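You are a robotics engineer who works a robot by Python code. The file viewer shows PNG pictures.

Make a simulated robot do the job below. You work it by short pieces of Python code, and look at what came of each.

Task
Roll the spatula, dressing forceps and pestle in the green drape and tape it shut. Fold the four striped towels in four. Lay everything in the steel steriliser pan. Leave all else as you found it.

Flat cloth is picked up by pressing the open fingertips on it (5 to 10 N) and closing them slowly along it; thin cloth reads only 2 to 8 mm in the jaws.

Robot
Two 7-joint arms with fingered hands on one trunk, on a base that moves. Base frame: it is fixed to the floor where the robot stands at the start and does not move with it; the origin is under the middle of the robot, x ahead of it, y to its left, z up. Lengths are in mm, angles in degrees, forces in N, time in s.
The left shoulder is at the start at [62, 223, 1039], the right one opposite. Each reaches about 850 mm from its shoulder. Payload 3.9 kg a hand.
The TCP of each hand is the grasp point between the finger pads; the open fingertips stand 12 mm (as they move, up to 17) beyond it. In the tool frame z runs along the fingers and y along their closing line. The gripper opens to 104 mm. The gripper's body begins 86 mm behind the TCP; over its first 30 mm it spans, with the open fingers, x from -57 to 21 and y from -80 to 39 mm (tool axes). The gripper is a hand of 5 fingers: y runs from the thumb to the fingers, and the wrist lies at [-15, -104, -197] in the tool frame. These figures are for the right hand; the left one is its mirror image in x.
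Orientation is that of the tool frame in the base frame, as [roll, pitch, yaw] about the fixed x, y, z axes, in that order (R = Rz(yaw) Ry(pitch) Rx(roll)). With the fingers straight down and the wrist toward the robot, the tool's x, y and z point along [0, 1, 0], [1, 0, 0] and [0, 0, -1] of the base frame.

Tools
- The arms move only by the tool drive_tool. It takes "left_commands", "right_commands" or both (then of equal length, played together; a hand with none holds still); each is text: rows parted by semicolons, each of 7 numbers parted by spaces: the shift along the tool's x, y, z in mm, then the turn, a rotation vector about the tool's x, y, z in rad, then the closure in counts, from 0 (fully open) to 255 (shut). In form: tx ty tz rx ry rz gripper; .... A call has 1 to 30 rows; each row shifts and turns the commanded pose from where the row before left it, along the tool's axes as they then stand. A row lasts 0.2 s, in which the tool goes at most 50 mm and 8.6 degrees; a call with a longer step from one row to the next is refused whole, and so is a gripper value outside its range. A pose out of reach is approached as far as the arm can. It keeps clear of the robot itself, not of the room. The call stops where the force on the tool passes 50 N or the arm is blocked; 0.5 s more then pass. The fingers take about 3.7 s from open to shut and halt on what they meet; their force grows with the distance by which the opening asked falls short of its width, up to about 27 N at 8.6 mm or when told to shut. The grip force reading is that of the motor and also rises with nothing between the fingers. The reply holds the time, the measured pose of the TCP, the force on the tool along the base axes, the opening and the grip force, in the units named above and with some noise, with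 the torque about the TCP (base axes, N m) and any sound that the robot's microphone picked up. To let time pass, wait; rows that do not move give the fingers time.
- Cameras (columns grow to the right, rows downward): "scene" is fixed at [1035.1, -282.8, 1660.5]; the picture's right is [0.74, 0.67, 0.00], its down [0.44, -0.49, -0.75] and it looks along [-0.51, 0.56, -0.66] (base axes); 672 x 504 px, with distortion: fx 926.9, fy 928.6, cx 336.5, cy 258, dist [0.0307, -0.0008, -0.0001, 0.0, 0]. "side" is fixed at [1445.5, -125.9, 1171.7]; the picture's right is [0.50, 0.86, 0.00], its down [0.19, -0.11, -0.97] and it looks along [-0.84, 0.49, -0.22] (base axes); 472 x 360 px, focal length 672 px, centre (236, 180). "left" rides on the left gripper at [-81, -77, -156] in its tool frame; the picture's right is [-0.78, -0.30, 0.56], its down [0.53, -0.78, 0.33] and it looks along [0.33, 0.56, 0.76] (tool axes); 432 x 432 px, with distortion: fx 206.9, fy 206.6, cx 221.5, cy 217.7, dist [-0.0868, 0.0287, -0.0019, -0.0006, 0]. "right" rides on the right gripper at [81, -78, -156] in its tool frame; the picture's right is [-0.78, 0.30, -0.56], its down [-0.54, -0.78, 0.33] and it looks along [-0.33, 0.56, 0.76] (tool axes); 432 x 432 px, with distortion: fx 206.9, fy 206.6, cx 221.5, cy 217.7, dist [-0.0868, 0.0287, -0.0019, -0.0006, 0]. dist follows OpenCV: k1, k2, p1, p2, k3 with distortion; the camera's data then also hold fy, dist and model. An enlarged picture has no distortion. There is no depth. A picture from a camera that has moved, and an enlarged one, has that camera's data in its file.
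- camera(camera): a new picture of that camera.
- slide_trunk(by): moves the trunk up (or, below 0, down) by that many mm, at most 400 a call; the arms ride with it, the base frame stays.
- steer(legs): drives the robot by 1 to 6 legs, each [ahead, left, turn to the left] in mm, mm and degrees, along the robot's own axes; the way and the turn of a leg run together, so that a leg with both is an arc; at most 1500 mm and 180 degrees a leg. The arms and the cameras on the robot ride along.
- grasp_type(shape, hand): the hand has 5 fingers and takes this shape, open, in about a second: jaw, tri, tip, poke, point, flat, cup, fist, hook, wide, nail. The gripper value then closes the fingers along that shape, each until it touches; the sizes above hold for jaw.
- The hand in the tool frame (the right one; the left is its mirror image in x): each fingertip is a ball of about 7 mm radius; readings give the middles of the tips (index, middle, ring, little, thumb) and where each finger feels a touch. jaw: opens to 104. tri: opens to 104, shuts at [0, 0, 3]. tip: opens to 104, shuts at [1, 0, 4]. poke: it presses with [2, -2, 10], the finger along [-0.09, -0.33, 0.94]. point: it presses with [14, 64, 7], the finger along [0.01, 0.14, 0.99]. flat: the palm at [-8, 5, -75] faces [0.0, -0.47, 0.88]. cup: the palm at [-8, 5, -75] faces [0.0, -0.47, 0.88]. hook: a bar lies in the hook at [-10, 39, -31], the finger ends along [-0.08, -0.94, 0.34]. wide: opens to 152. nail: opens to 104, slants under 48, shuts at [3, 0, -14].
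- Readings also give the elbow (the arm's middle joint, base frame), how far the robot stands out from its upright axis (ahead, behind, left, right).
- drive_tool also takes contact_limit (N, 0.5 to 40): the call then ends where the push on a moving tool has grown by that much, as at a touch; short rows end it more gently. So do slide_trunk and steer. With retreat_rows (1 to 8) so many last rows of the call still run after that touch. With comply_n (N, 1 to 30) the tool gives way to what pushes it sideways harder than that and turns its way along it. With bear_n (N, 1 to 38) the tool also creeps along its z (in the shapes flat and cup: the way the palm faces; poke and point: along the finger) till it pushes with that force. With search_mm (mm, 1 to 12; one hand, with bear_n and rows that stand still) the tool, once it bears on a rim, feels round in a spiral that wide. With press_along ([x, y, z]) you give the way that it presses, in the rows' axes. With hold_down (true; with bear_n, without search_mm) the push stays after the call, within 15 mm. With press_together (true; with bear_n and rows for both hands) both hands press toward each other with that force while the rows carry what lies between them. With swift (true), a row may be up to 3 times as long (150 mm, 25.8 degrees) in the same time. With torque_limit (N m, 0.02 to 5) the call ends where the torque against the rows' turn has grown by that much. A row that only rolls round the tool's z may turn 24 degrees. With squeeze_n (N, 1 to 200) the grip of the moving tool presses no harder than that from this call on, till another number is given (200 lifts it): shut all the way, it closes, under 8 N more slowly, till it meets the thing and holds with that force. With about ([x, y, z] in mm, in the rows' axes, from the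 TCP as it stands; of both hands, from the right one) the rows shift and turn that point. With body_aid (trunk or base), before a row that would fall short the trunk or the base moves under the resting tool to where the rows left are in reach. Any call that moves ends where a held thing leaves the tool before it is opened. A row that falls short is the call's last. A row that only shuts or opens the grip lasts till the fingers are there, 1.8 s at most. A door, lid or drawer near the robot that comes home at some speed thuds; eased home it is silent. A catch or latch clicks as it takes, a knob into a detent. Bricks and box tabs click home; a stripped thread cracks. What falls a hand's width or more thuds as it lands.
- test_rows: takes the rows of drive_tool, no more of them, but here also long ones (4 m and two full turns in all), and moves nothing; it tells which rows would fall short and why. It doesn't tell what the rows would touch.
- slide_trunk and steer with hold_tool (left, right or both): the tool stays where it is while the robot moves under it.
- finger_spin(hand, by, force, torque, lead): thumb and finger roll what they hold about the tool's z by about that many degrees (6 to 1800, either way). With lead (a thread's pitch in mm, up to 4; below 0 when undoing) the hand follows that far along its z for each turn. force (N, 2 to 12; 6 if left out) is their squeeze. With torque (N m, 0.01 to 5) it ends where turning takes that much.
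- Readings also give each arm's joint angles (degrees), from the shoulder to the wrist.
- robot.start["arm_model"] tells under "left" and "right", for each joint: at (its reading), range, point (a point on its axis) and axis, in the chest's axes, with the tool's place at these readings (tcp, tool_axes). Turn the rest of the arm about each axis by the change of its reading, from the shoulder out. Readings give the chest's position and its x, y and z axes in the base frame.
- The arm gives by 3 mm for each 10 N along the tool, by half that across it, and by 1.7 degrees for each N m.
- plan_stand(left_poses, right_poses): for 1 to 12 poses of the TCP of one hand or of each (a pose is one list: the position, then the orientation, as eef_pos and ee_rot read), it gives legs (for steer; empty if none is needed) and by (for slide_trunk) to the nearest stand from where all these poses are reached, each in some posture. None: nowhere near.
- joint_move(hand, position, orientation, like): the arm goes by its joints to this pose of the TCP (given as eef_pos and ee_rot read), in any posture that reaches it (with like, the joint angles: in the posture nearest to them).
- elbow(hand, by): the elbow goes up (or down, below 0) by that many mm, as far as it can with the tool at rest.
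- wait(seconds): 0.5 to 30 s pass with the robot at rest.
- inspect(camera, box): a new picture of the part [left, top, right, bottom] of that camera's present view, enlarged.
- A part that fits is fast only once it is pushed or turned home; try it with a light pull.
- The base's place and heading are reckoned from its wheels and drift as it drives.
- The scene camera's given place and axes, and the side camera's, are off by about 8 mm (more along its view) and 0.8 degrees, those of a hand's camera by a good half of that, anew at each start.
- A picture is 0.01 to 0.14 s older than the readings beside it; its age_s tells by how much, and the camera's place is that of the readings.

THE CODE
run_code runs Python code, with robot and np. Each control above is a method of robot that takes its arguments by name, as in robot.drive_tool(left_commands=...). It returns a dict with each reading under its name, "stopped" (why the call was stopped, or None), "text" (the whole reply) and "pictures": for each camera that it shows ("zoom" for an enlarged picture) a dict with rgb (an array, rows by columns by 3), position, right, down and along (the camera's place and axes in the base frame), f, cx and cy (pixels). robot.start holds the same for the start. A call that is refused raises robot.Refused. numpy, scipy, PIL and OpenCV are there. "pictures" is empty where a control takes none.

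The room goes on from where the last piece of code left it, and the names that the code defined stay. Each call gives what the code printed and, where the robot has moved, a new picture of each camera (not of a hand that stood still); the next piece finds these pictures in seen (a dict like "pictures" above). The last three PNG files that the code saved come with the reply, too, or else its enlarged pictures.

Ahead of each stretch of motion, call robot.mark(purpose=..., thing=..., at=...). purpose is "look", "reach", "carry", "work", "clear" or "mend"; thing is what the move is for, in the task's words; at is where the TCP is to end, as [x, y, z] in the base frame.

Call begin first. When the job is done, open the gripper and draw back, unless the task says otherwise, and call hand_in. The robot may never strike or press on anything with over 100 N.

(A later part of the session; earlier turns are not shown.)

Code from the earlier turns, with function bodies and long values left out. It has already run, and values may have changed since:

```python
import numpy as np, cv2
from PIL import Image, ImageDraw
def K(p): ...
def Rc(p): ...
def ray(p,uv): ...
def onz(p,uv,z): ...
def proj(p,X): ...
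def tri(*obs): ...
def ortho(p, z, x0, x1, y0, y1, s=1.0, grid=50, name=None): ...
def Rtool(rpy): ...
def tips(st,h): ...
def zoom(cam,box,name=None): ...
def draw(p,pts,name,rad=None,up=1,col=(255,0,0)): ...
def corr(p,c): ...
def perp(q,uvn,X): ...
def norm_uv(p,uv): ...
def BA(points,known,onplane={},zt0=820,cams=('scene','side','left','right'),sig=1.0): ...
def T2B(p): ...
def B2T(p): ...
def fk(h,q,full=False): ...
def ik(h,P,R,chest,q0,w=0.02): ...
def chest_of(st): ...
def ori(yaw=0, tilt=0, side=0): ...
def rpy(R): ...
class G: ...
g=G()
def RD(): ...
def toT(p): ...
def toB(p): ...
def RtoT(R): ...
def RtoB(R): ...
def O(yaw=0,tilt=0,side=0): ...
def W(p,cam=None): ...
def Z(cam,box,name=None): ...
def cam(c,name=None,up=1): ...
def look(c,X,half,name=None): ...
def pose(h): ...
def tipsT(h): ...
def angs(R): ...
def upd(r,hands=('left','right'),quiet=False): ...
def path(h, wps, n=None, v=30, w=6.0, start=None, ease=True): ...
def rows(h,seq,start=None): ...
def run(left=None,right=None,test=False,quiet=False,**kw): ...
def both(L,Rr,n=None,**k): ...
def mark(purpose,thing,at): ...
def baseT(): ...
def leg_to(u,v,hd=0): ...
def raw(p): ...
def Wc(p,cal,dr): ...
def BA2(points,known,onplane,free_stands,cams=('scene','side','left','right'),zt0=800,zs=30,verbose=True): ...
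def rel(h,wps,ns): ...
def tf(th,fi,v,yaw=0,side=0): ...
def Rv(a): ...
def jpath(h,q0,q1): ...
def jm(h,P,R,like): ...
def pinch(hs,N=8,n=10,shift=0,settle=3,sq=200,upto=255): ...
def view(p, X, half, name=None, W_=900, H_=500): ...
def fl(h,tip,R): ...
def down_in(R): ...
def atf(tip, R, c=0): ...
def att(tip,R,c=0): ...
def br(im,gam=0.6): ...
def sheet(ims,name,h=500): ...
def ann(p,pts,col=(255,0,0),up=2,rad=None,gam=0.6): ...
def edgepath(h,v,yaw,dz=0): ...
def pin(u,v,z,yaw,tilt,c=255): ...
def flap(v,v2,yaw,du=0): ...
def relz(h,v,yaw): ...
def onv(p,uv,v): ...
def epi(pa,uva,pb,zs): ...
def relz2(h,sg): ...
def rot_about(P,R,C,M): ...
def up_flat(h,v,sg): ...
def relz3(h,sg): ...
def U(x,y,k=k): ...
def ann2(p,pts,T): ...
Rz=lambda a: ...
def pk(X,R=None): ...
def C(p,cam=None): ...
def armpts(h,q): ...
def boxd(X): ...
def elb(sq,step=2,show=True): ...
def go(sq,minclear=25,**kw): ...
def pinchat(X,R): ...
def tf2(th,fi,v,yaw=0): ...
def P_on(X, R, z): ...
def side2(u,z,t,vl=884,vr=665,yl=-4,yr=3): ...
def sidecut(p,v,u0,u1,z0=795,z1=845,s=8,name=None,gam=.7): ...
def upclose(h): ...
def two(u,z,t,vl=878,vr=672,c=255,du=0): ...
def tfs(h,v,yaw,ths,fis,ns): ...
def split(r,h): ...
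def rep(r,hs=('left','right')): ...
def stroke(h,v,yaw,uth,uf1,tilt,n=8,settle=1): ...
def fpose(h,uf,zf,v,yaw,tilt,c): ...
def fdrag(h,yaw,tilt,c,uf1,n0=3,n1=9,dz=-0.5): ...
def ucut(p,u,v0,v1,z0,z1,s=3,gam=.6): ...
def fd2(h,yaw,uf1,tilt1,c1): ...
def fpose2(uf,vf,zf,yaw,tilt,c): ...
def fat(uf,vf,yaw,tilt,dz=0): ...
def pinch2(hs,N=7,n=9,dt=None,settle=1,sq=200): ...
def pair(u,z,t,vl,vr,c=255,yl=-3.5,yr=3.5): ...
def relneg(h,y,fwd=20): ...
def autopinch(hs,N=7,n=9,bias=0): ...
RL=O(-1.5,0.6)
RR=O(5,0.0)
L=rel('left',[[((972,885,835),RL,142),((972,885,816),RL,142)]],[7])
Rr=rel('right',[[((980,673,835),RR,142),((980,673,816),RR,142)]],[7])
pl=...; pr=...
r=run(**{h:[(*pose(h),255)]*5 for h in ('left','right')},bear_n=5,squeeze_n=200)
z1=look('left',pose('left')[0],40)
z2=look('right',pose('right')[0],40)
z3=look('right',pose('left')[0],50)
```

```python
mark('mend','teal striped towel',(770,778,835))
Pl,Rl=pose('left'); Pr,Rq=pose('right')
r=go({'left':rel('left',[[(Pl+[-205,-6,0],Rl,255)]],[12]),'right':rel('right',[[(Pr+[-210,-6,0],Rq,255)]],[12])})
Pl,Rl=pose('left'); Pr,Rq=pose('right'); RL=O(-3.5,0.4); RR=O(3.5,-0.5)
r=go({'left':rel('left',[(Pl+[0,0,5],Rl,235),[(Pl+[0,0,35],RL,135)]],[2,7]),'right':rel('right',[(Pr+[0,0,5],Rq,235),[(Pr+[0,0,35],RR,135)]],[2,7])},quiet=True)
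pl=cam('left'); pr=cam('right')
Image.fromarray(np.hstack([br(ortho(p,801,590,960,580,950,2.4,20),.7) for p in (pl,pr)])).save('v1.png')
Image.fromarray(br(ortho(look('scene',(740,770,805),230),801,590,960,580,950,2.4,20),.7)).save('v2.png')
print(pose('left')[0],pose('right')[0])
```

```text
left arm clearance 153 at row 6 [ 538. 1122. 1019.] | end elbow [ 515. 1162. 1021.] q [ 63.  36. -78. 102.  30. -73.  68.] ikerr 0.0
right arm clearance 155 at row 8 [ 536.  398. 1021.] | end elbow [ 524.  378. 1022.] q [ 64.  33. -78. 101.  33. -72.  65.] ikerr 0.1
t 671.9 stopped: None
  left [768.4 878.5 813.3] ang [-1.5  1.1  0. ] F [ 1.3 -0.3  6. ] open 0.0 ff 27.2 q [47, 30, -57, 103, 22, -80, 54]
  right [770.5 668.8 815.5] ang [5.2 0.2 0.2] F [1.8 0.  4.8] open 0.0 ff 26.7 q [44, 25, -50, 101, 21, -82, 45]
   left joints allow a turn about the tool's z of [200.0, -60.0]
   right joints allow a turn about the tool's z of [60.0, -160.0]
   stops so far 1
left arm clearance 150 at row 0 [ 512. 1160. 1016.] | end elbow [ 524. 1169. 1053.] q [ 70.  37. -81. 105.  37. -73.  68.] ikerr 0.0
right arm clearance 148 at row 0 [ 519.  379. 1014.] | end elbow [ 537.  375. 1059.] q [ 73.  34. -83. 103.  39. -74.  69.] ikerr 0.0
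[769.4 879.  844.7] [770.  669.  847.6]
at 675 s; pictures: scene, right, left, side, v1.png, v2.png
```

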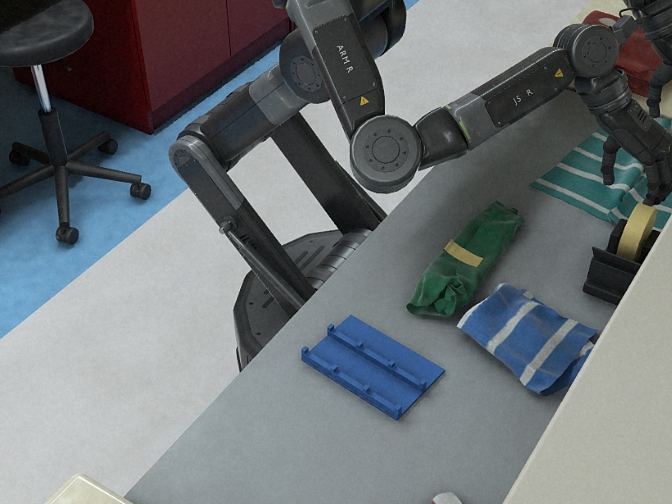

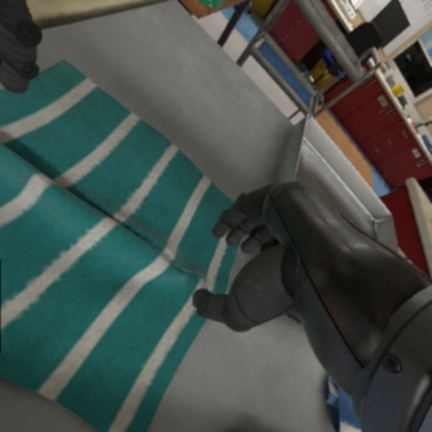

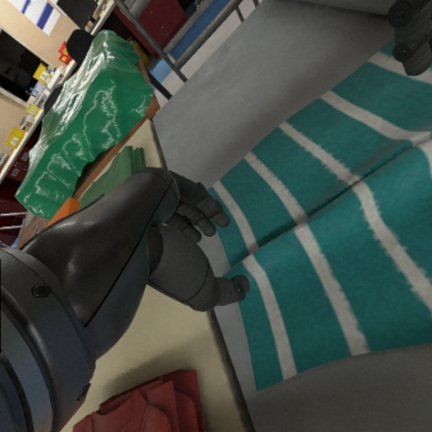

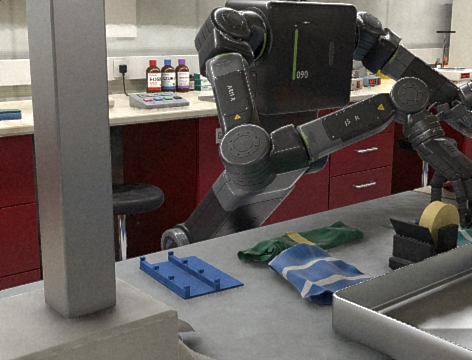

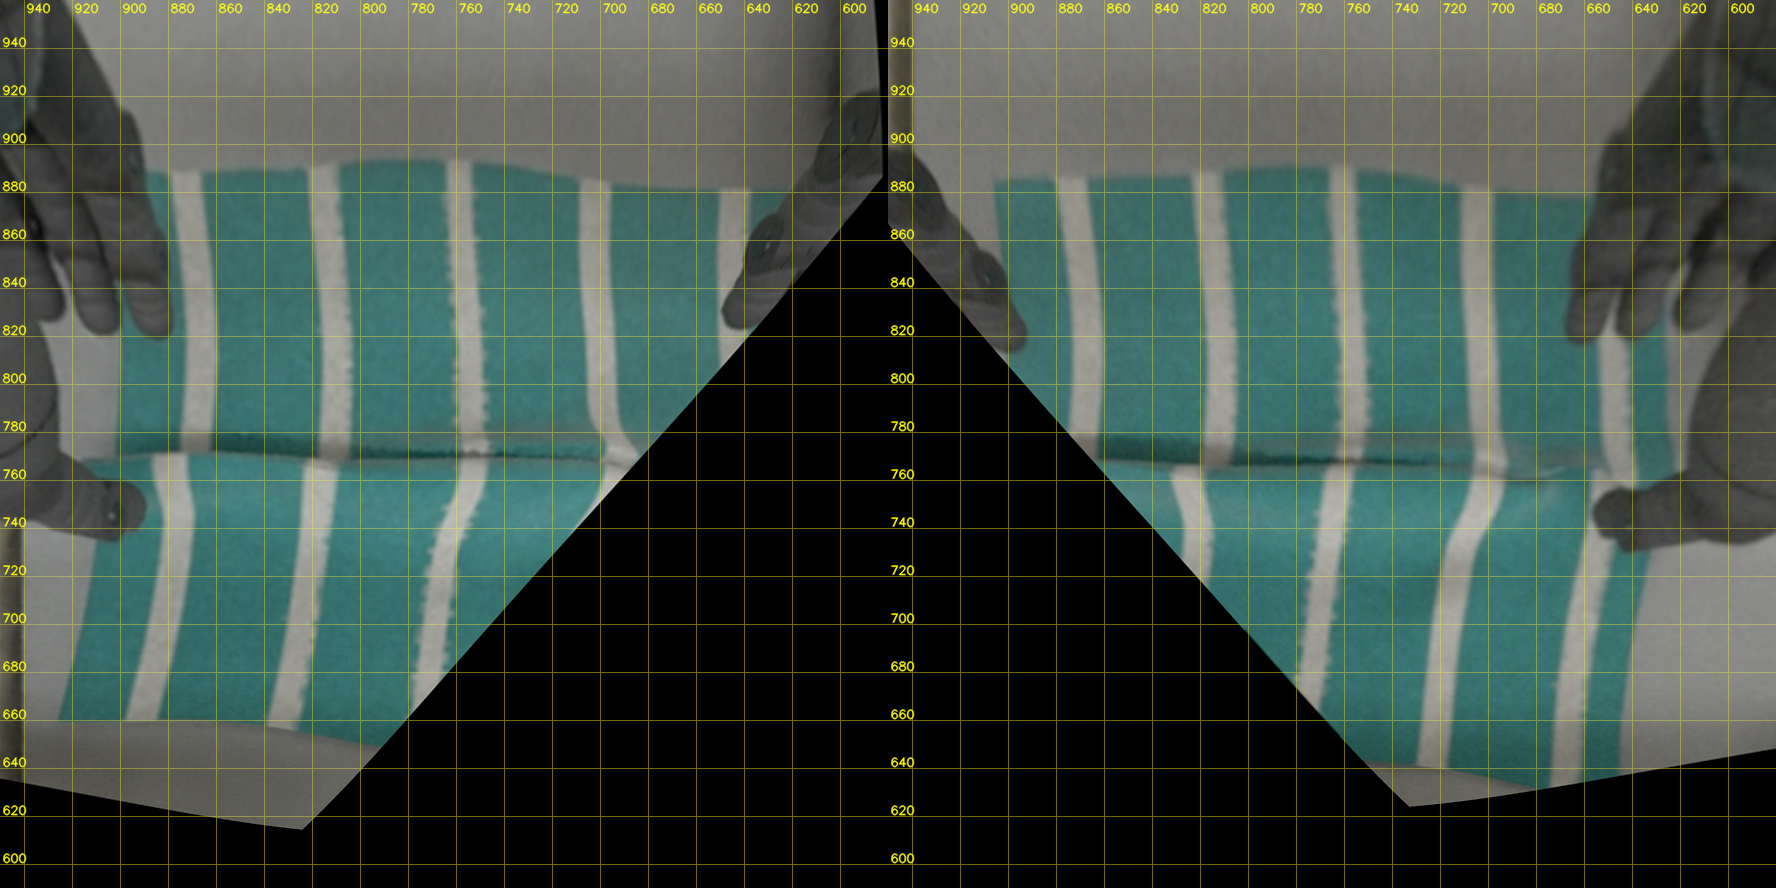

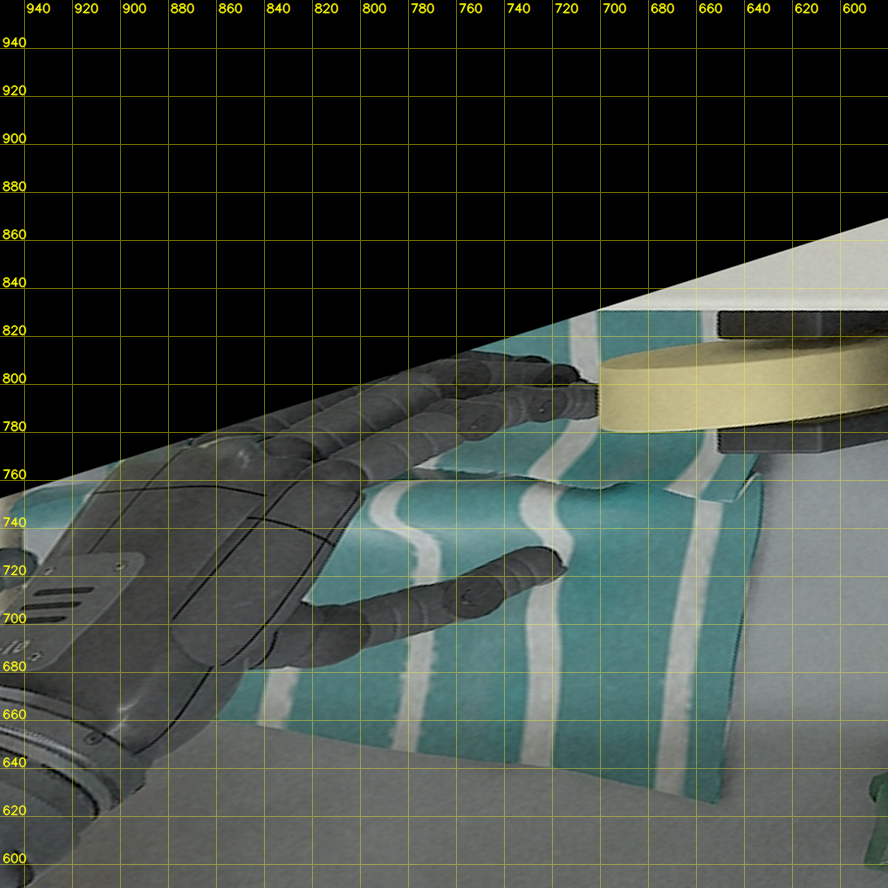

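```python
import re
def pinch2(hs,N=7,n=9,dt=None,settle=1,sq=200):
    c0={h:g.grip[h] for h in hs}
    for att in range(4):
        seq={}
        for h in hs:
            P,R=pose(h); a=angs(R); R1=O(a[0],a[1]+((dt or {}).get(h,0) if att==0 else 0),a[2]) if abs(a[1])<10 else R
            m=max(2,int(round(n*(255-c0[h])/113))) if att else n
            s=[(P,R1,c0[h])]*(settle if att==0 else 3)+[(P,R1,c0[h]+(255-c0[h])*i/m) for i in range(1,m+1)]; s+=[s[-1]]*2; seq[h]=s
        r=run(**seq,bear_n=N,squeeze_n=sq)
        if not(r['stopped'] and 'left the tool' in r['stopped']): break
        k=int(re.search(r'row (\d+)',r['stopped']).group(1))
        c0={h:seq[h][min(k-1,len(seq[h])-1)][2] for h in hs}
    print([g.st[h+'_fingertips'] for h in hs]); return r
mark('work','teal striped towel',(764,771,813))
RL=O(-8,0.4); RR=O(-1,-0.6)
L=rel('left',[[((773,879,832),RL,135),((773,879,816),RL,135)]],[6])
Rr=rel('right',[[((755,665,832),RR,135),((755,665,816),RR,135)]],[6])
r=go({'left':L,'right':Rr},quiet=True)
r=autopinch(('left','right'),8)
pl=cam('left'); pr=cam('right')
Image.fromarray(np.hstack([br(ortho(p,801,590,960,580,950,2.4,20),.7) for p in (pl,pr)])).save('v1.png')
```

```text
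left arm clearance 154 at row 5 [ 511. 1166. 1020.] | end elbow [ 511. 1166. 1020.] q [ 62.  36. -75. 101.  34. -69.  60.] ikerr 0.0
right arm clearance 154 at row 0 [ 525.  381. 1020.] | end elbow [ 528.  376. 1033.] q [ 67.  34. -83. 104.  32. -77.  75.] ikerr 0.0
left [[804.0, 868.9, 808.6], [805.2, 885.2, 809.5], [808.0, 901.9, 812.0], [741.3, 883.1, 809.2]] Nt,Nf [5.4 0.7] [0.04, 0.15, 0.02] [0.4, 0.3, 7.9] c 135
right [[787.1, 670.5, 809.1], [787.3, 653.4, 809.2], [787.3, 636.8, 812.9], [722.8, 665.5, 810.4]] Nt,Nf [1.9 4.5] [-0.03, -0.08, 0.03] [0.4, 0.4, 8.3] c 135
dt {'left': -0.40336935791481243, 'right': 0.22314049586776857}
t 682.0 stopped: None
  left [772.1 877.3 812.6] ang [-8.5  0.4 -0.2] F [-0.3 -2.6  8.7] open 6.2 ff 27.1 q [49, 31, -57, 101, 27, -75, 47]
  right [755.1 666.1 812.3] ang [-0.7  0.4  0.4] F [-0.   2.4  8.9] open 9.7 ff 26.8 q [42, 25, -50, 104, 17, -86, 52]
   left_mean force [0.83, -0.44, 7.7]
   right_mean force [0.54, 0.01, 7.79]
   right_touch [[9.2, 13.7, 11.9], None, None, None, None]
   left joints allow a turn about the tool's z of [150.0, -140.0]
   right joints allow a turn about the tool's z of [50.0, -200.0]
   stops so far 1
[[[-1.9, 11.4, 4.1], [10.1, 10.6, 3.4], [26.8, 4.7, 1.5], [42.4, 8.8, -11.6], [-0.7, -3.8, -0.2]], [[5.2, 12.8, 3.8], [-11.2, 12.2, 3.3], [-28.2, 8.9, 0.7], [-42.6, 11.5, -11.7], [-1.0, 0.4, -0.7]]]
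at 682 s; pictures: scene, right, left, side, v1.png
```

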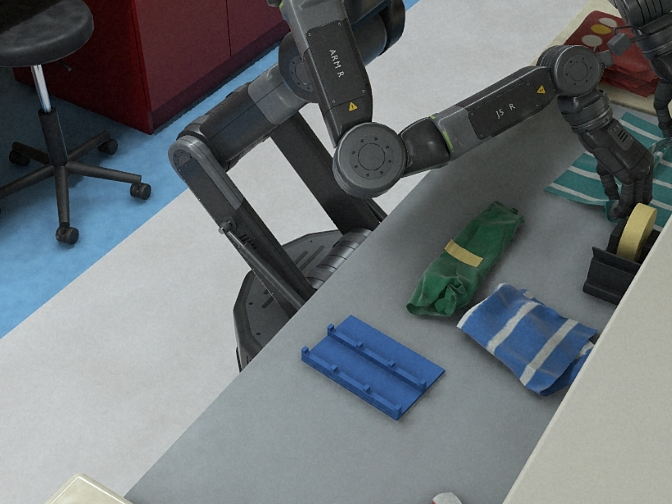

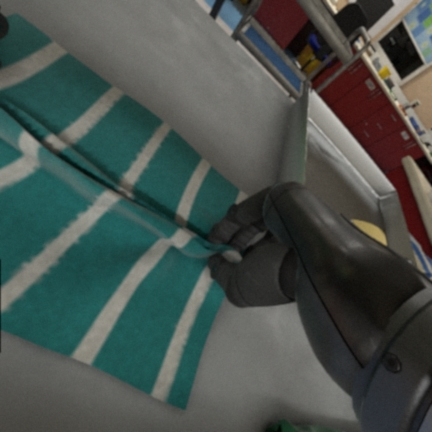

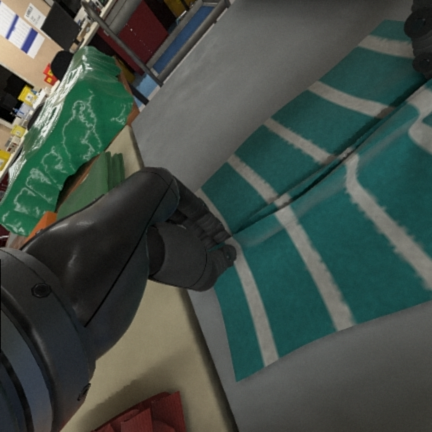

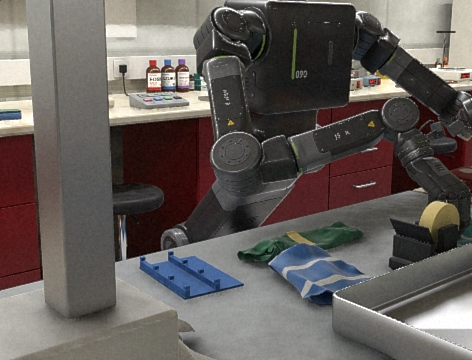

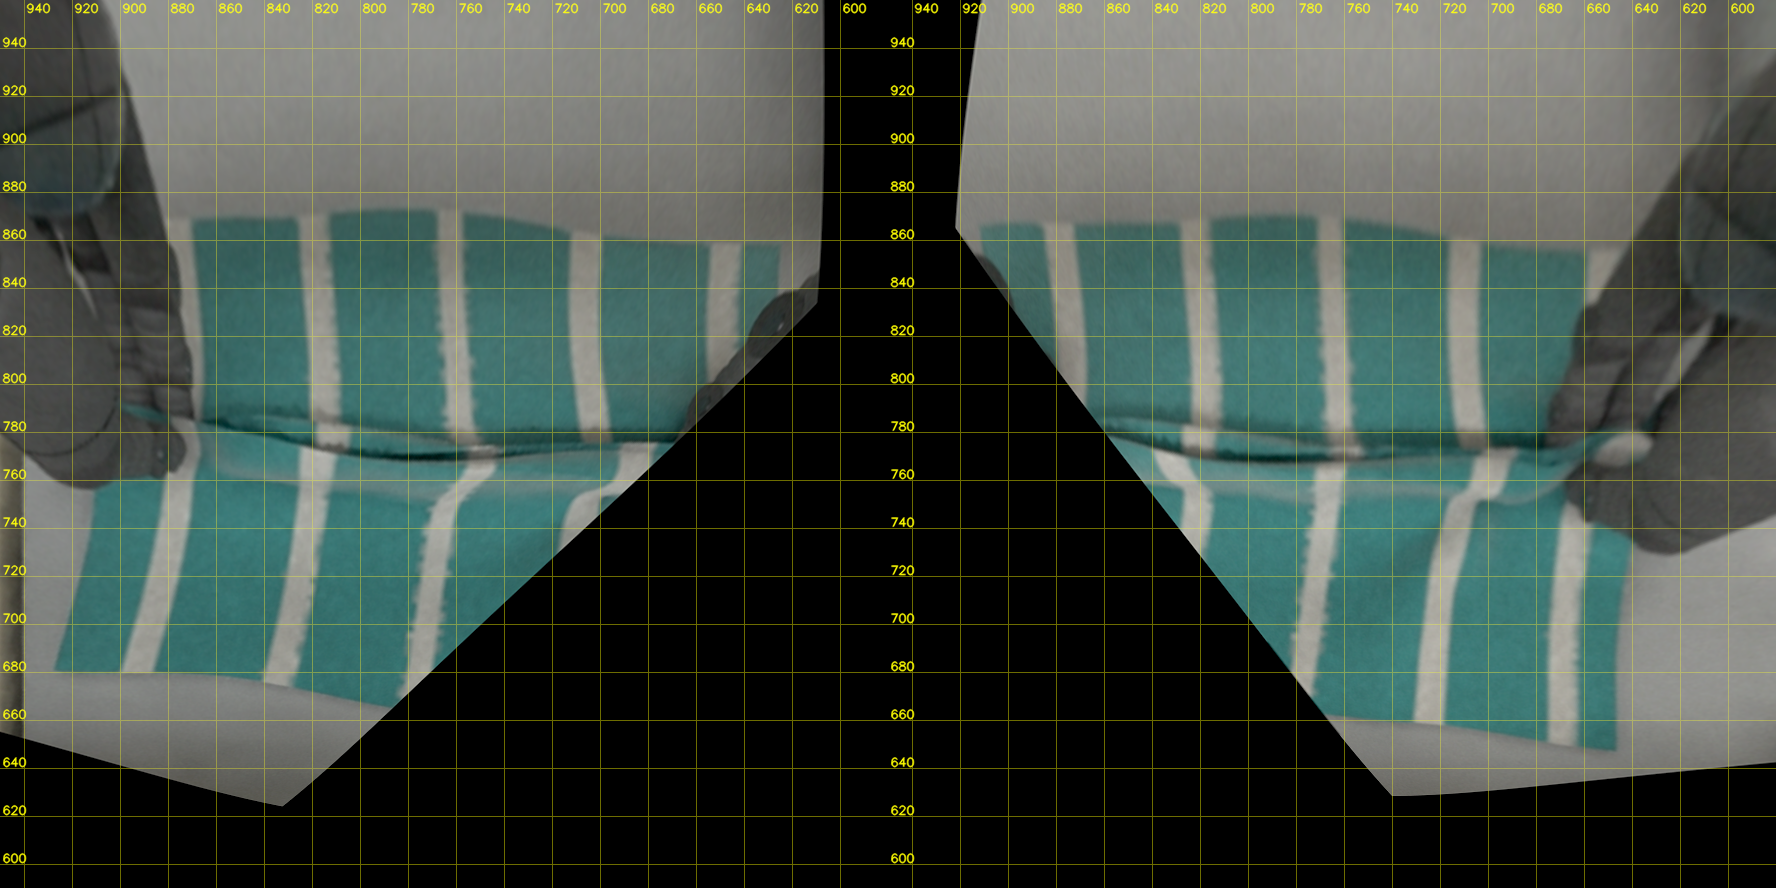

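```python
mark('work','teal striped towel',(700,765,826))
Pl,Rl=pose('left'); Pr,Rq=pose('right'); vl,vr=870,659.5
W_=[pair(740,890,0,vl+3,vr+3),pair(670,945,-12,vl,vr),pair(592,940,-30,vl,vr)]
L=rel('left',[[(Pl+[0,0,25],Rl,255)]+[w[0] for w in W_]],[16]); Rr=rel('right',[[(Pr+[0,0,25],Rq,255)]+[w[1] for w in W_]],[16])
r=go({'left':L,'right':Rr})
z1=look('side',(590,765,885),150); z2=look('scene',(590,765,880),150)
Image.fromarray(np.hstack([cv2.resize(br(z['rgb'],.7),(900,675)) for z in (z1,z2)])).save('v1.png')
```

```text
left arm clearance 156 at row 0 [ 509. 1166. 1022.] | end elbow [ 529. 1184. 1191.] q [101.  40. -98. 121.  87. -81.  78.] ikerr 0.0
right arm clearance 140 at row 0 [ 513.  380. 1006.] | end elbow [ 530.  345. 1191.] q [101.  40. -98. 121.  87. -81.  78.] ikerr 0.0
t 686.1 stopped: None
  left [593.9 870.5 935.8] ang [ -3.7 -30.2  -1.9] F [ 0.4 -0.9  0.5] open 0.0 ff 27.0 q [74, 37, -67, 121, 76, -104, 75]
  right [594.  659.4 936.7] ang [  3.7 -30.9   1.7] F [ 0.7 -0.   0.1] open 6.9 ff 26.9 q [68, 35, -60, 120, 74, -109, 73]
   left joints allow a turn about the tool's z of [210.0, -140.0]
   right joints allow a turn about the tool's z of [140.0, -210.0]
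   stops so far 1
at 687 s; pictures: scene, right, left, side, v1.png
```

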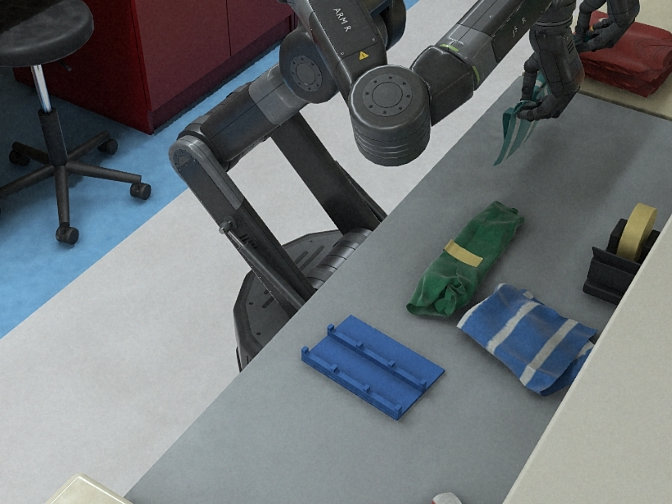

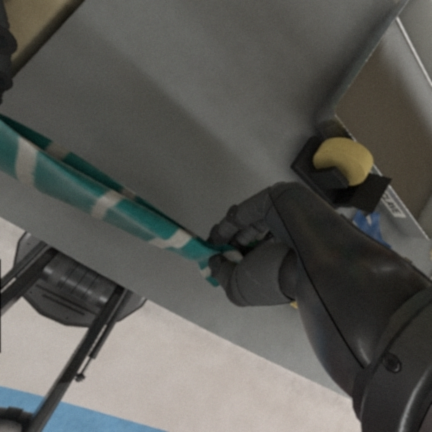

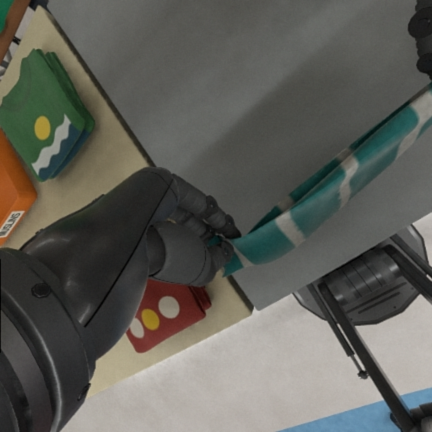

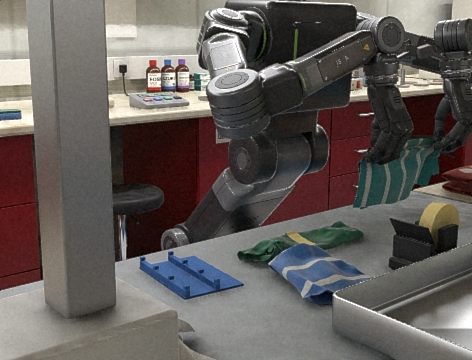

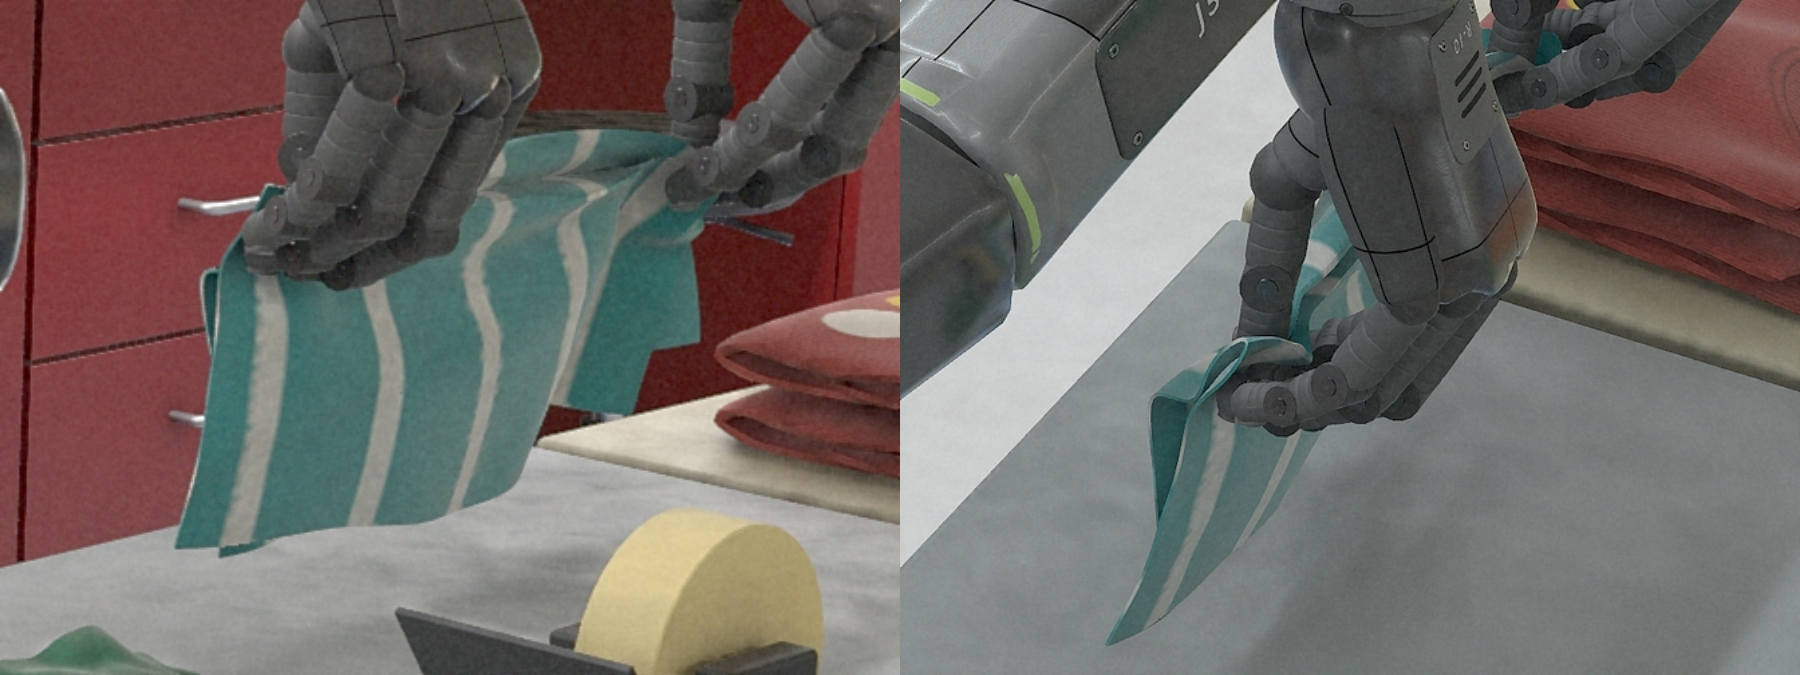

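```python
vl,vr=872,659
W_=[pair(610,910,-34,vl,vr),pair(655,862,-38,vl,vr),pair(690,836,-38,vl,vr),pair(712,826,-38,vl,vr)]
L=rel('left',[[w[0] for w in W_]],[13]); Rr=rel('right',[[w[1] for w in W_]],[13])
r=go({'left':L,'right':Rr},quiet=True)
mark('clear','teal striped towel',(745,765,870))
def relneg(h,y):
    P,R=pose(h); t=angs(R)[1]
    return rel(h,[(P+[0,0,2],R,222),(P+[10,0,3],Rv(t+8)@O(y,0),190),(P+[36,0,8],Rv(t+20)@O(y,0),175),[(P+[42,0,30],Rv(t+28)@O(y,0),165),(P+[30,0,70],Rv(t+36)@O(y,0),150)]],[3,3,3,6])
r=go({'left':relneg('left',-3.5),'right':relneg('right',3.5)})
z2=look('scene',(680,770,805),190)
Image.fromarray(br(ortho(z2,804,570,790,590,940,3,20),.7)).save('v1.png')
Image.fromarray(np.hstack([br(ortho(cam(h),804,570,790,590,940,2.6,20),.7) for h in ('left','right')])).save('v2.png')
```

```text
left arm clearance 195 at row 12 [ 752.  893. 1045.] | end elbow [ 564. 1125. 1098.] q [ 82.  28. -93.  82.  84. -79.  52.] ikerr 0.0
right arm clearance 195 at row 12 [ 752.  638. 1045.] | end elbow [ 565.  405. 1097.] q [ 82.  28. -93.  82.  84. -80.  52.] ikerr 0.0
left arm clearance 195 at row 0 [ 752.  892. 1045.] | end elbow [ 537. 1176. 1109.] q [ 83.  39. -88. 111.  48. -77.  74.] ikerr 0.0
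right arm clearance 195 at row 0 [ 752.  638. 1045.] | end elbow [ 539.  354. 1108.] q [ 83.  38. -89. 111.  47. -77.  74.] ikerr 0.0
t 693.8 stopped: None
  left [741.2 872.8 895.7] ang [-3.5 -2.1 -0.5] F [-0.4 -0.3  0.3] open 44.0 ff 0.2 q [74, 38, -77, 111, 44, -82, 68]
  right [741.9 659.6 895.8] ang [ 3.5 -1.6  0.1] F [ 0.8 -0.2 -0.1] open 42.6 ff 0.1 q [71, 37, -74, 111, 42, -84, 67]
   left joints allow a turn about the tool's z of [210.0, -120.0]
   right joints allow a turn about the tool's z of [120.0, -210.0]
   stops so far 1
at 694 s; pictures: scene, right, left, side, v1.png, v2.png
```

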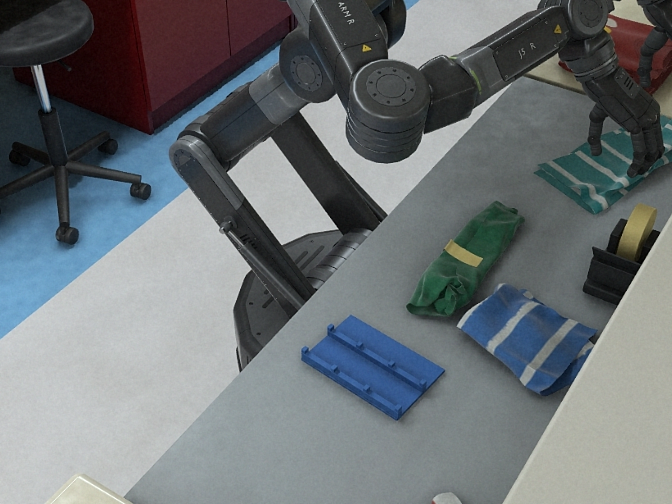

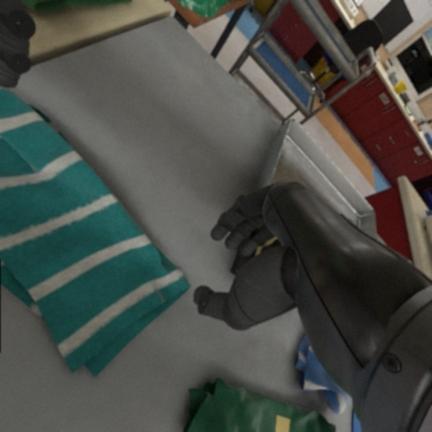

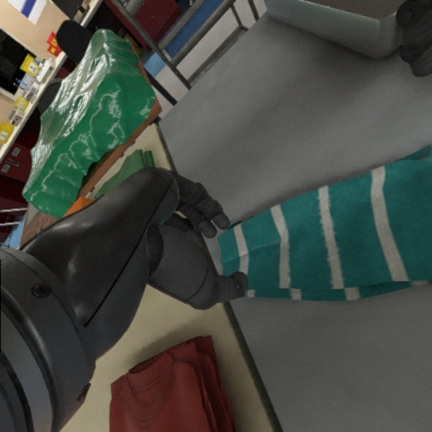

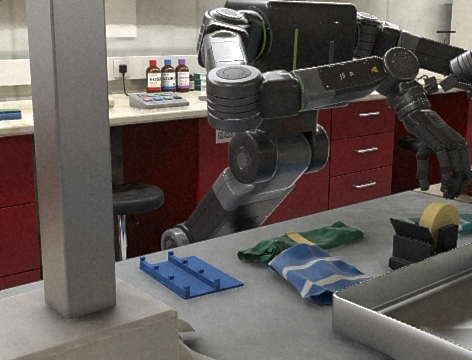

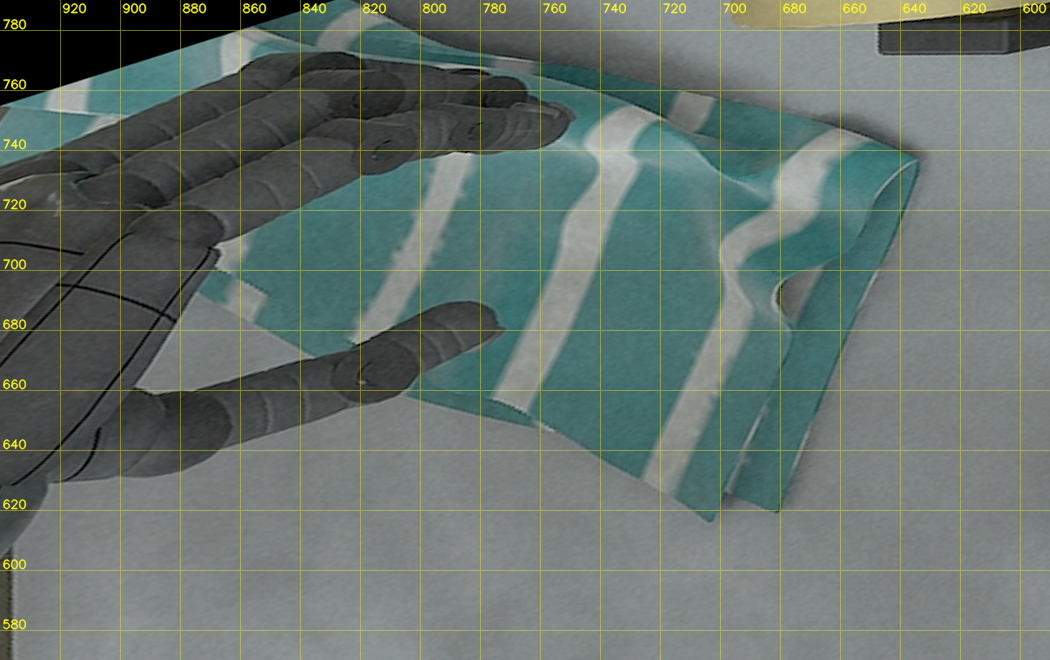

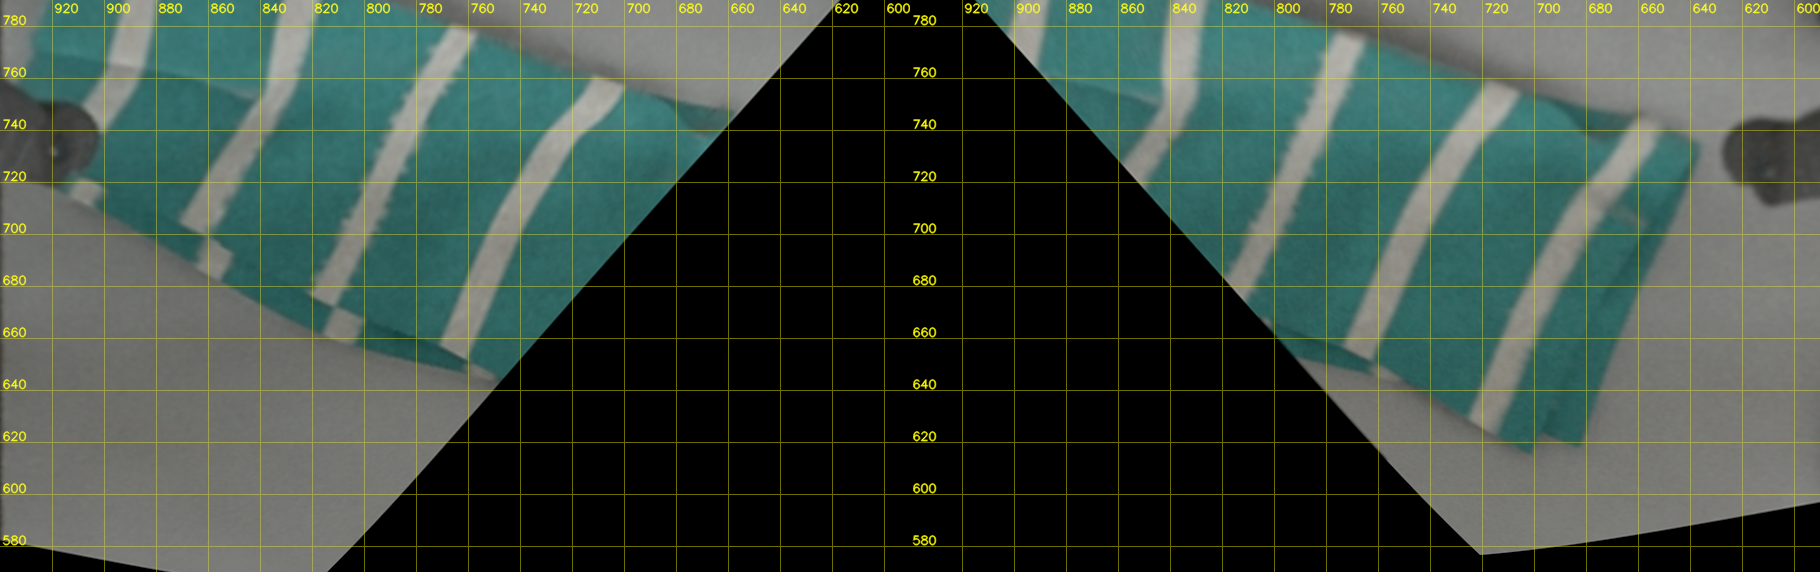

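```python
pl=cam('left'); pr=cam('right')
Image.fromarray(np.hstack([br(ortho(p,806,590,870,610,970,2.6,20),.7) for p in (pl,pr)])).save('v1.png')
z1=look('left',(760,840,810),110); z2=look('right',(760,840,810),110); z3=look('scene',(730,720,810),110)
Image.fromarray(np.hstack([cv2.resize(br(z['rgb'],.6),(600,600)) for z in (z1,z2)]+[cv2.resize(br(z3['rgb'],.7),(720,600))])).save('v2.png')
```

```text
at 694 s; pictures: v1.png, v2.png
```

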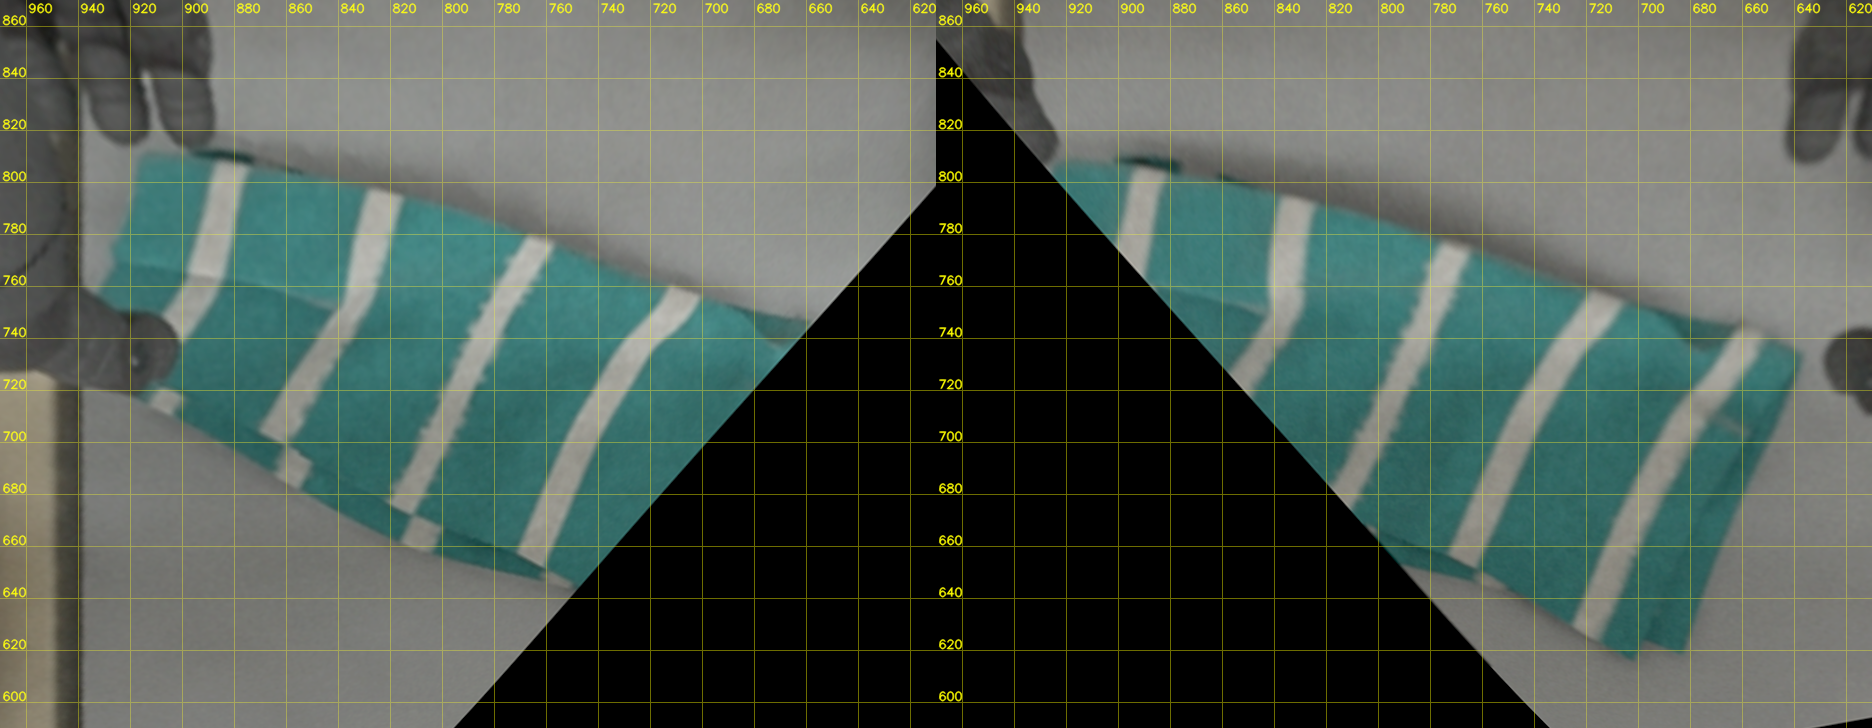

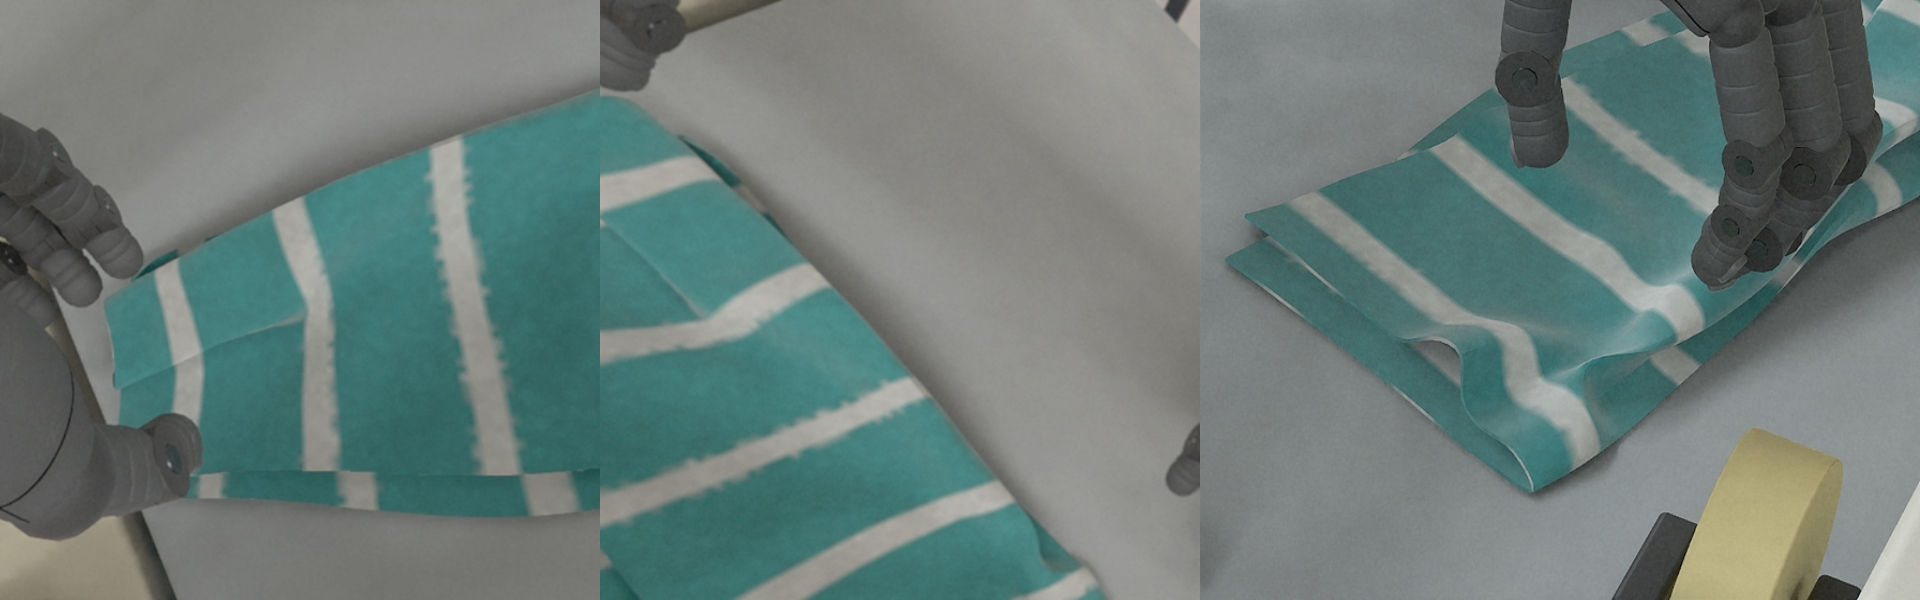

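```python
mark('work','teal striped towel',(786,886,813))
Y=-18; d=O(Y,0)[:,1]; th=np.array([735,903,0]); sep=64; c0=(118-sep)/.408
P0=th+d*sep/2
r=go({'left':rel('left',[[(P0+[0,0,850],O(Y,2),c0),(P0+[0,0,817.5],O(Y,1.8),c0)]],[9])},quiet=True)
r=run(left=[(*pose('left'),c0)]*5,bear_n=7,quiet=True); rep(r,('left',))
z3=look('left',(780,880,810),90); Image.fromarray(cv2.resize(br(z3['rgb'],.6),(700,700))).save('v2.png')
```

```text
left arm clearance 145 at row 8 [ 487. 1187. 1011.] | end elbow [ 487. 1187. 1011.] q [ 57.  41. -69. 104.  37. -63.  46.] ikerr 0.0
left [[794.0, 876.0, 812.8], [799.9, 893.0, 812.4], [806.0, 909.3, 815.7], [733.4, 902.4, 809.8]] Nt,Nf [2.  2.5] [0.05, -0.02, 0.02] [-0.4, 0.2, 7.0] c 132
at 698 s; pictures: scene, left, side, v2.png
```

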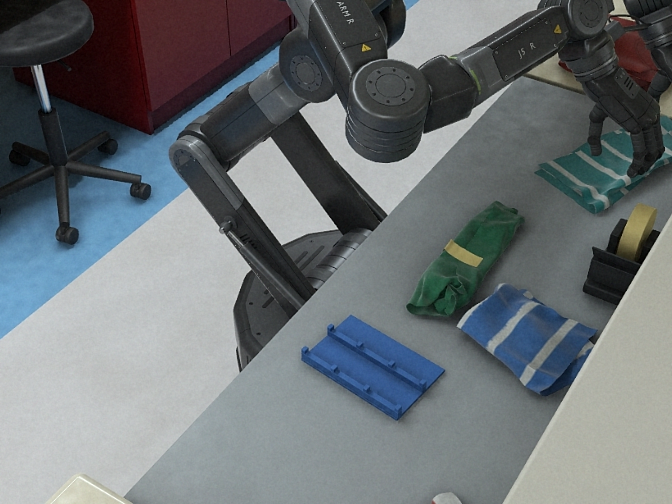

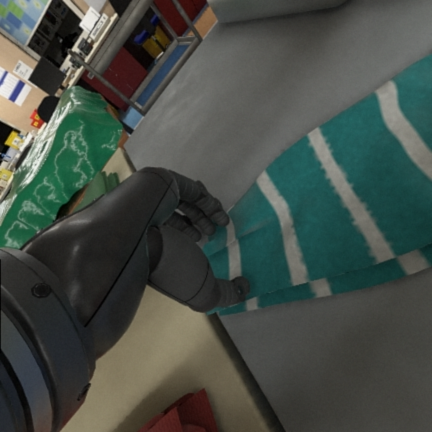

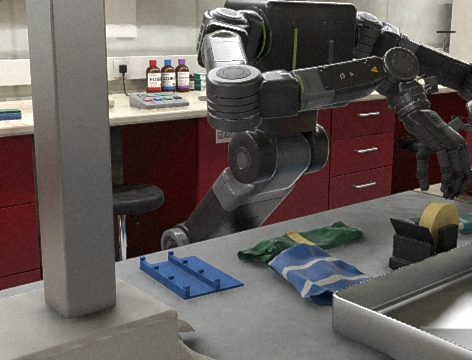

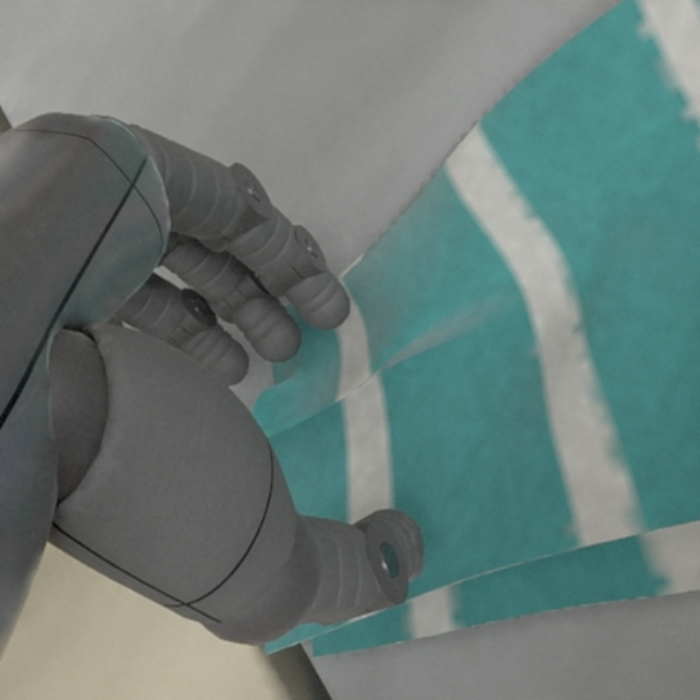

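```python
P,R=pose('left'); t0=angs(R)[1]; c0=g.grip['left']; c1=22
s=[(P,O(Y,t0+0.3),c0)]*2+[(P+d*0.204*(c0-c1)*i/9,O(Y,t0+0.3-1.2*i/9),c0+(c1-c0)*i/9) for i in range(1,10)]; s+=[s[-1]]*2
r=go({'left':s},bear_n=7); rep(r,('left',))
pl=cam('left'); pr=cam('right')
Image.fromarray(np.hstack([br(ortho(p,806,590,890,610,970,2.6,20),.7) for p in (pl,pr)])).save('v1.png')
z3=look('left',(780,880,810),100); Image.fromarray(cv2.resize(br(z3['rgb'],.6),(700,700))).save('v2.png')
```

```text
left arm clearance 141 at row 0 [ 484. 1186. 1007.] | end elbow [ 500. 1170. 1010.] q [ 59.  37. -69.  97.  39. -62.  43.] ikerr 0.0
t 701.5 stopped: None
  left [786.  885.6 812. ] ang [-18.2   0.6  -0.1] F [-1.7  0.7  8.2] open 97.0 ff 0.0 q [66, 39, -80, 97, 41, -58, 48]
   left_mean force [-1.38, -0.1, 6.11]
   left_touch [None, [9.4, 56.4, 11.7], None, None, None]
   right_mean force [0.68, -0.03, -0.15]
   left joints allow a turn about the tool's z of [130.0, -160.0]
   stops so far 1
left [[834.9, 862.7, 808.9], [841.9, 878.7, 808.5], [847.1, 895.2, 812.3], [731.0, 903.2, 809.5]] Nt,Nf [6.1 0. ] [0.11, 0.34, 0.03] [-1.8, 0.4, 8.2] c 22
at 701 s; pictures: scene, left, side, v1.png, v2.png
```

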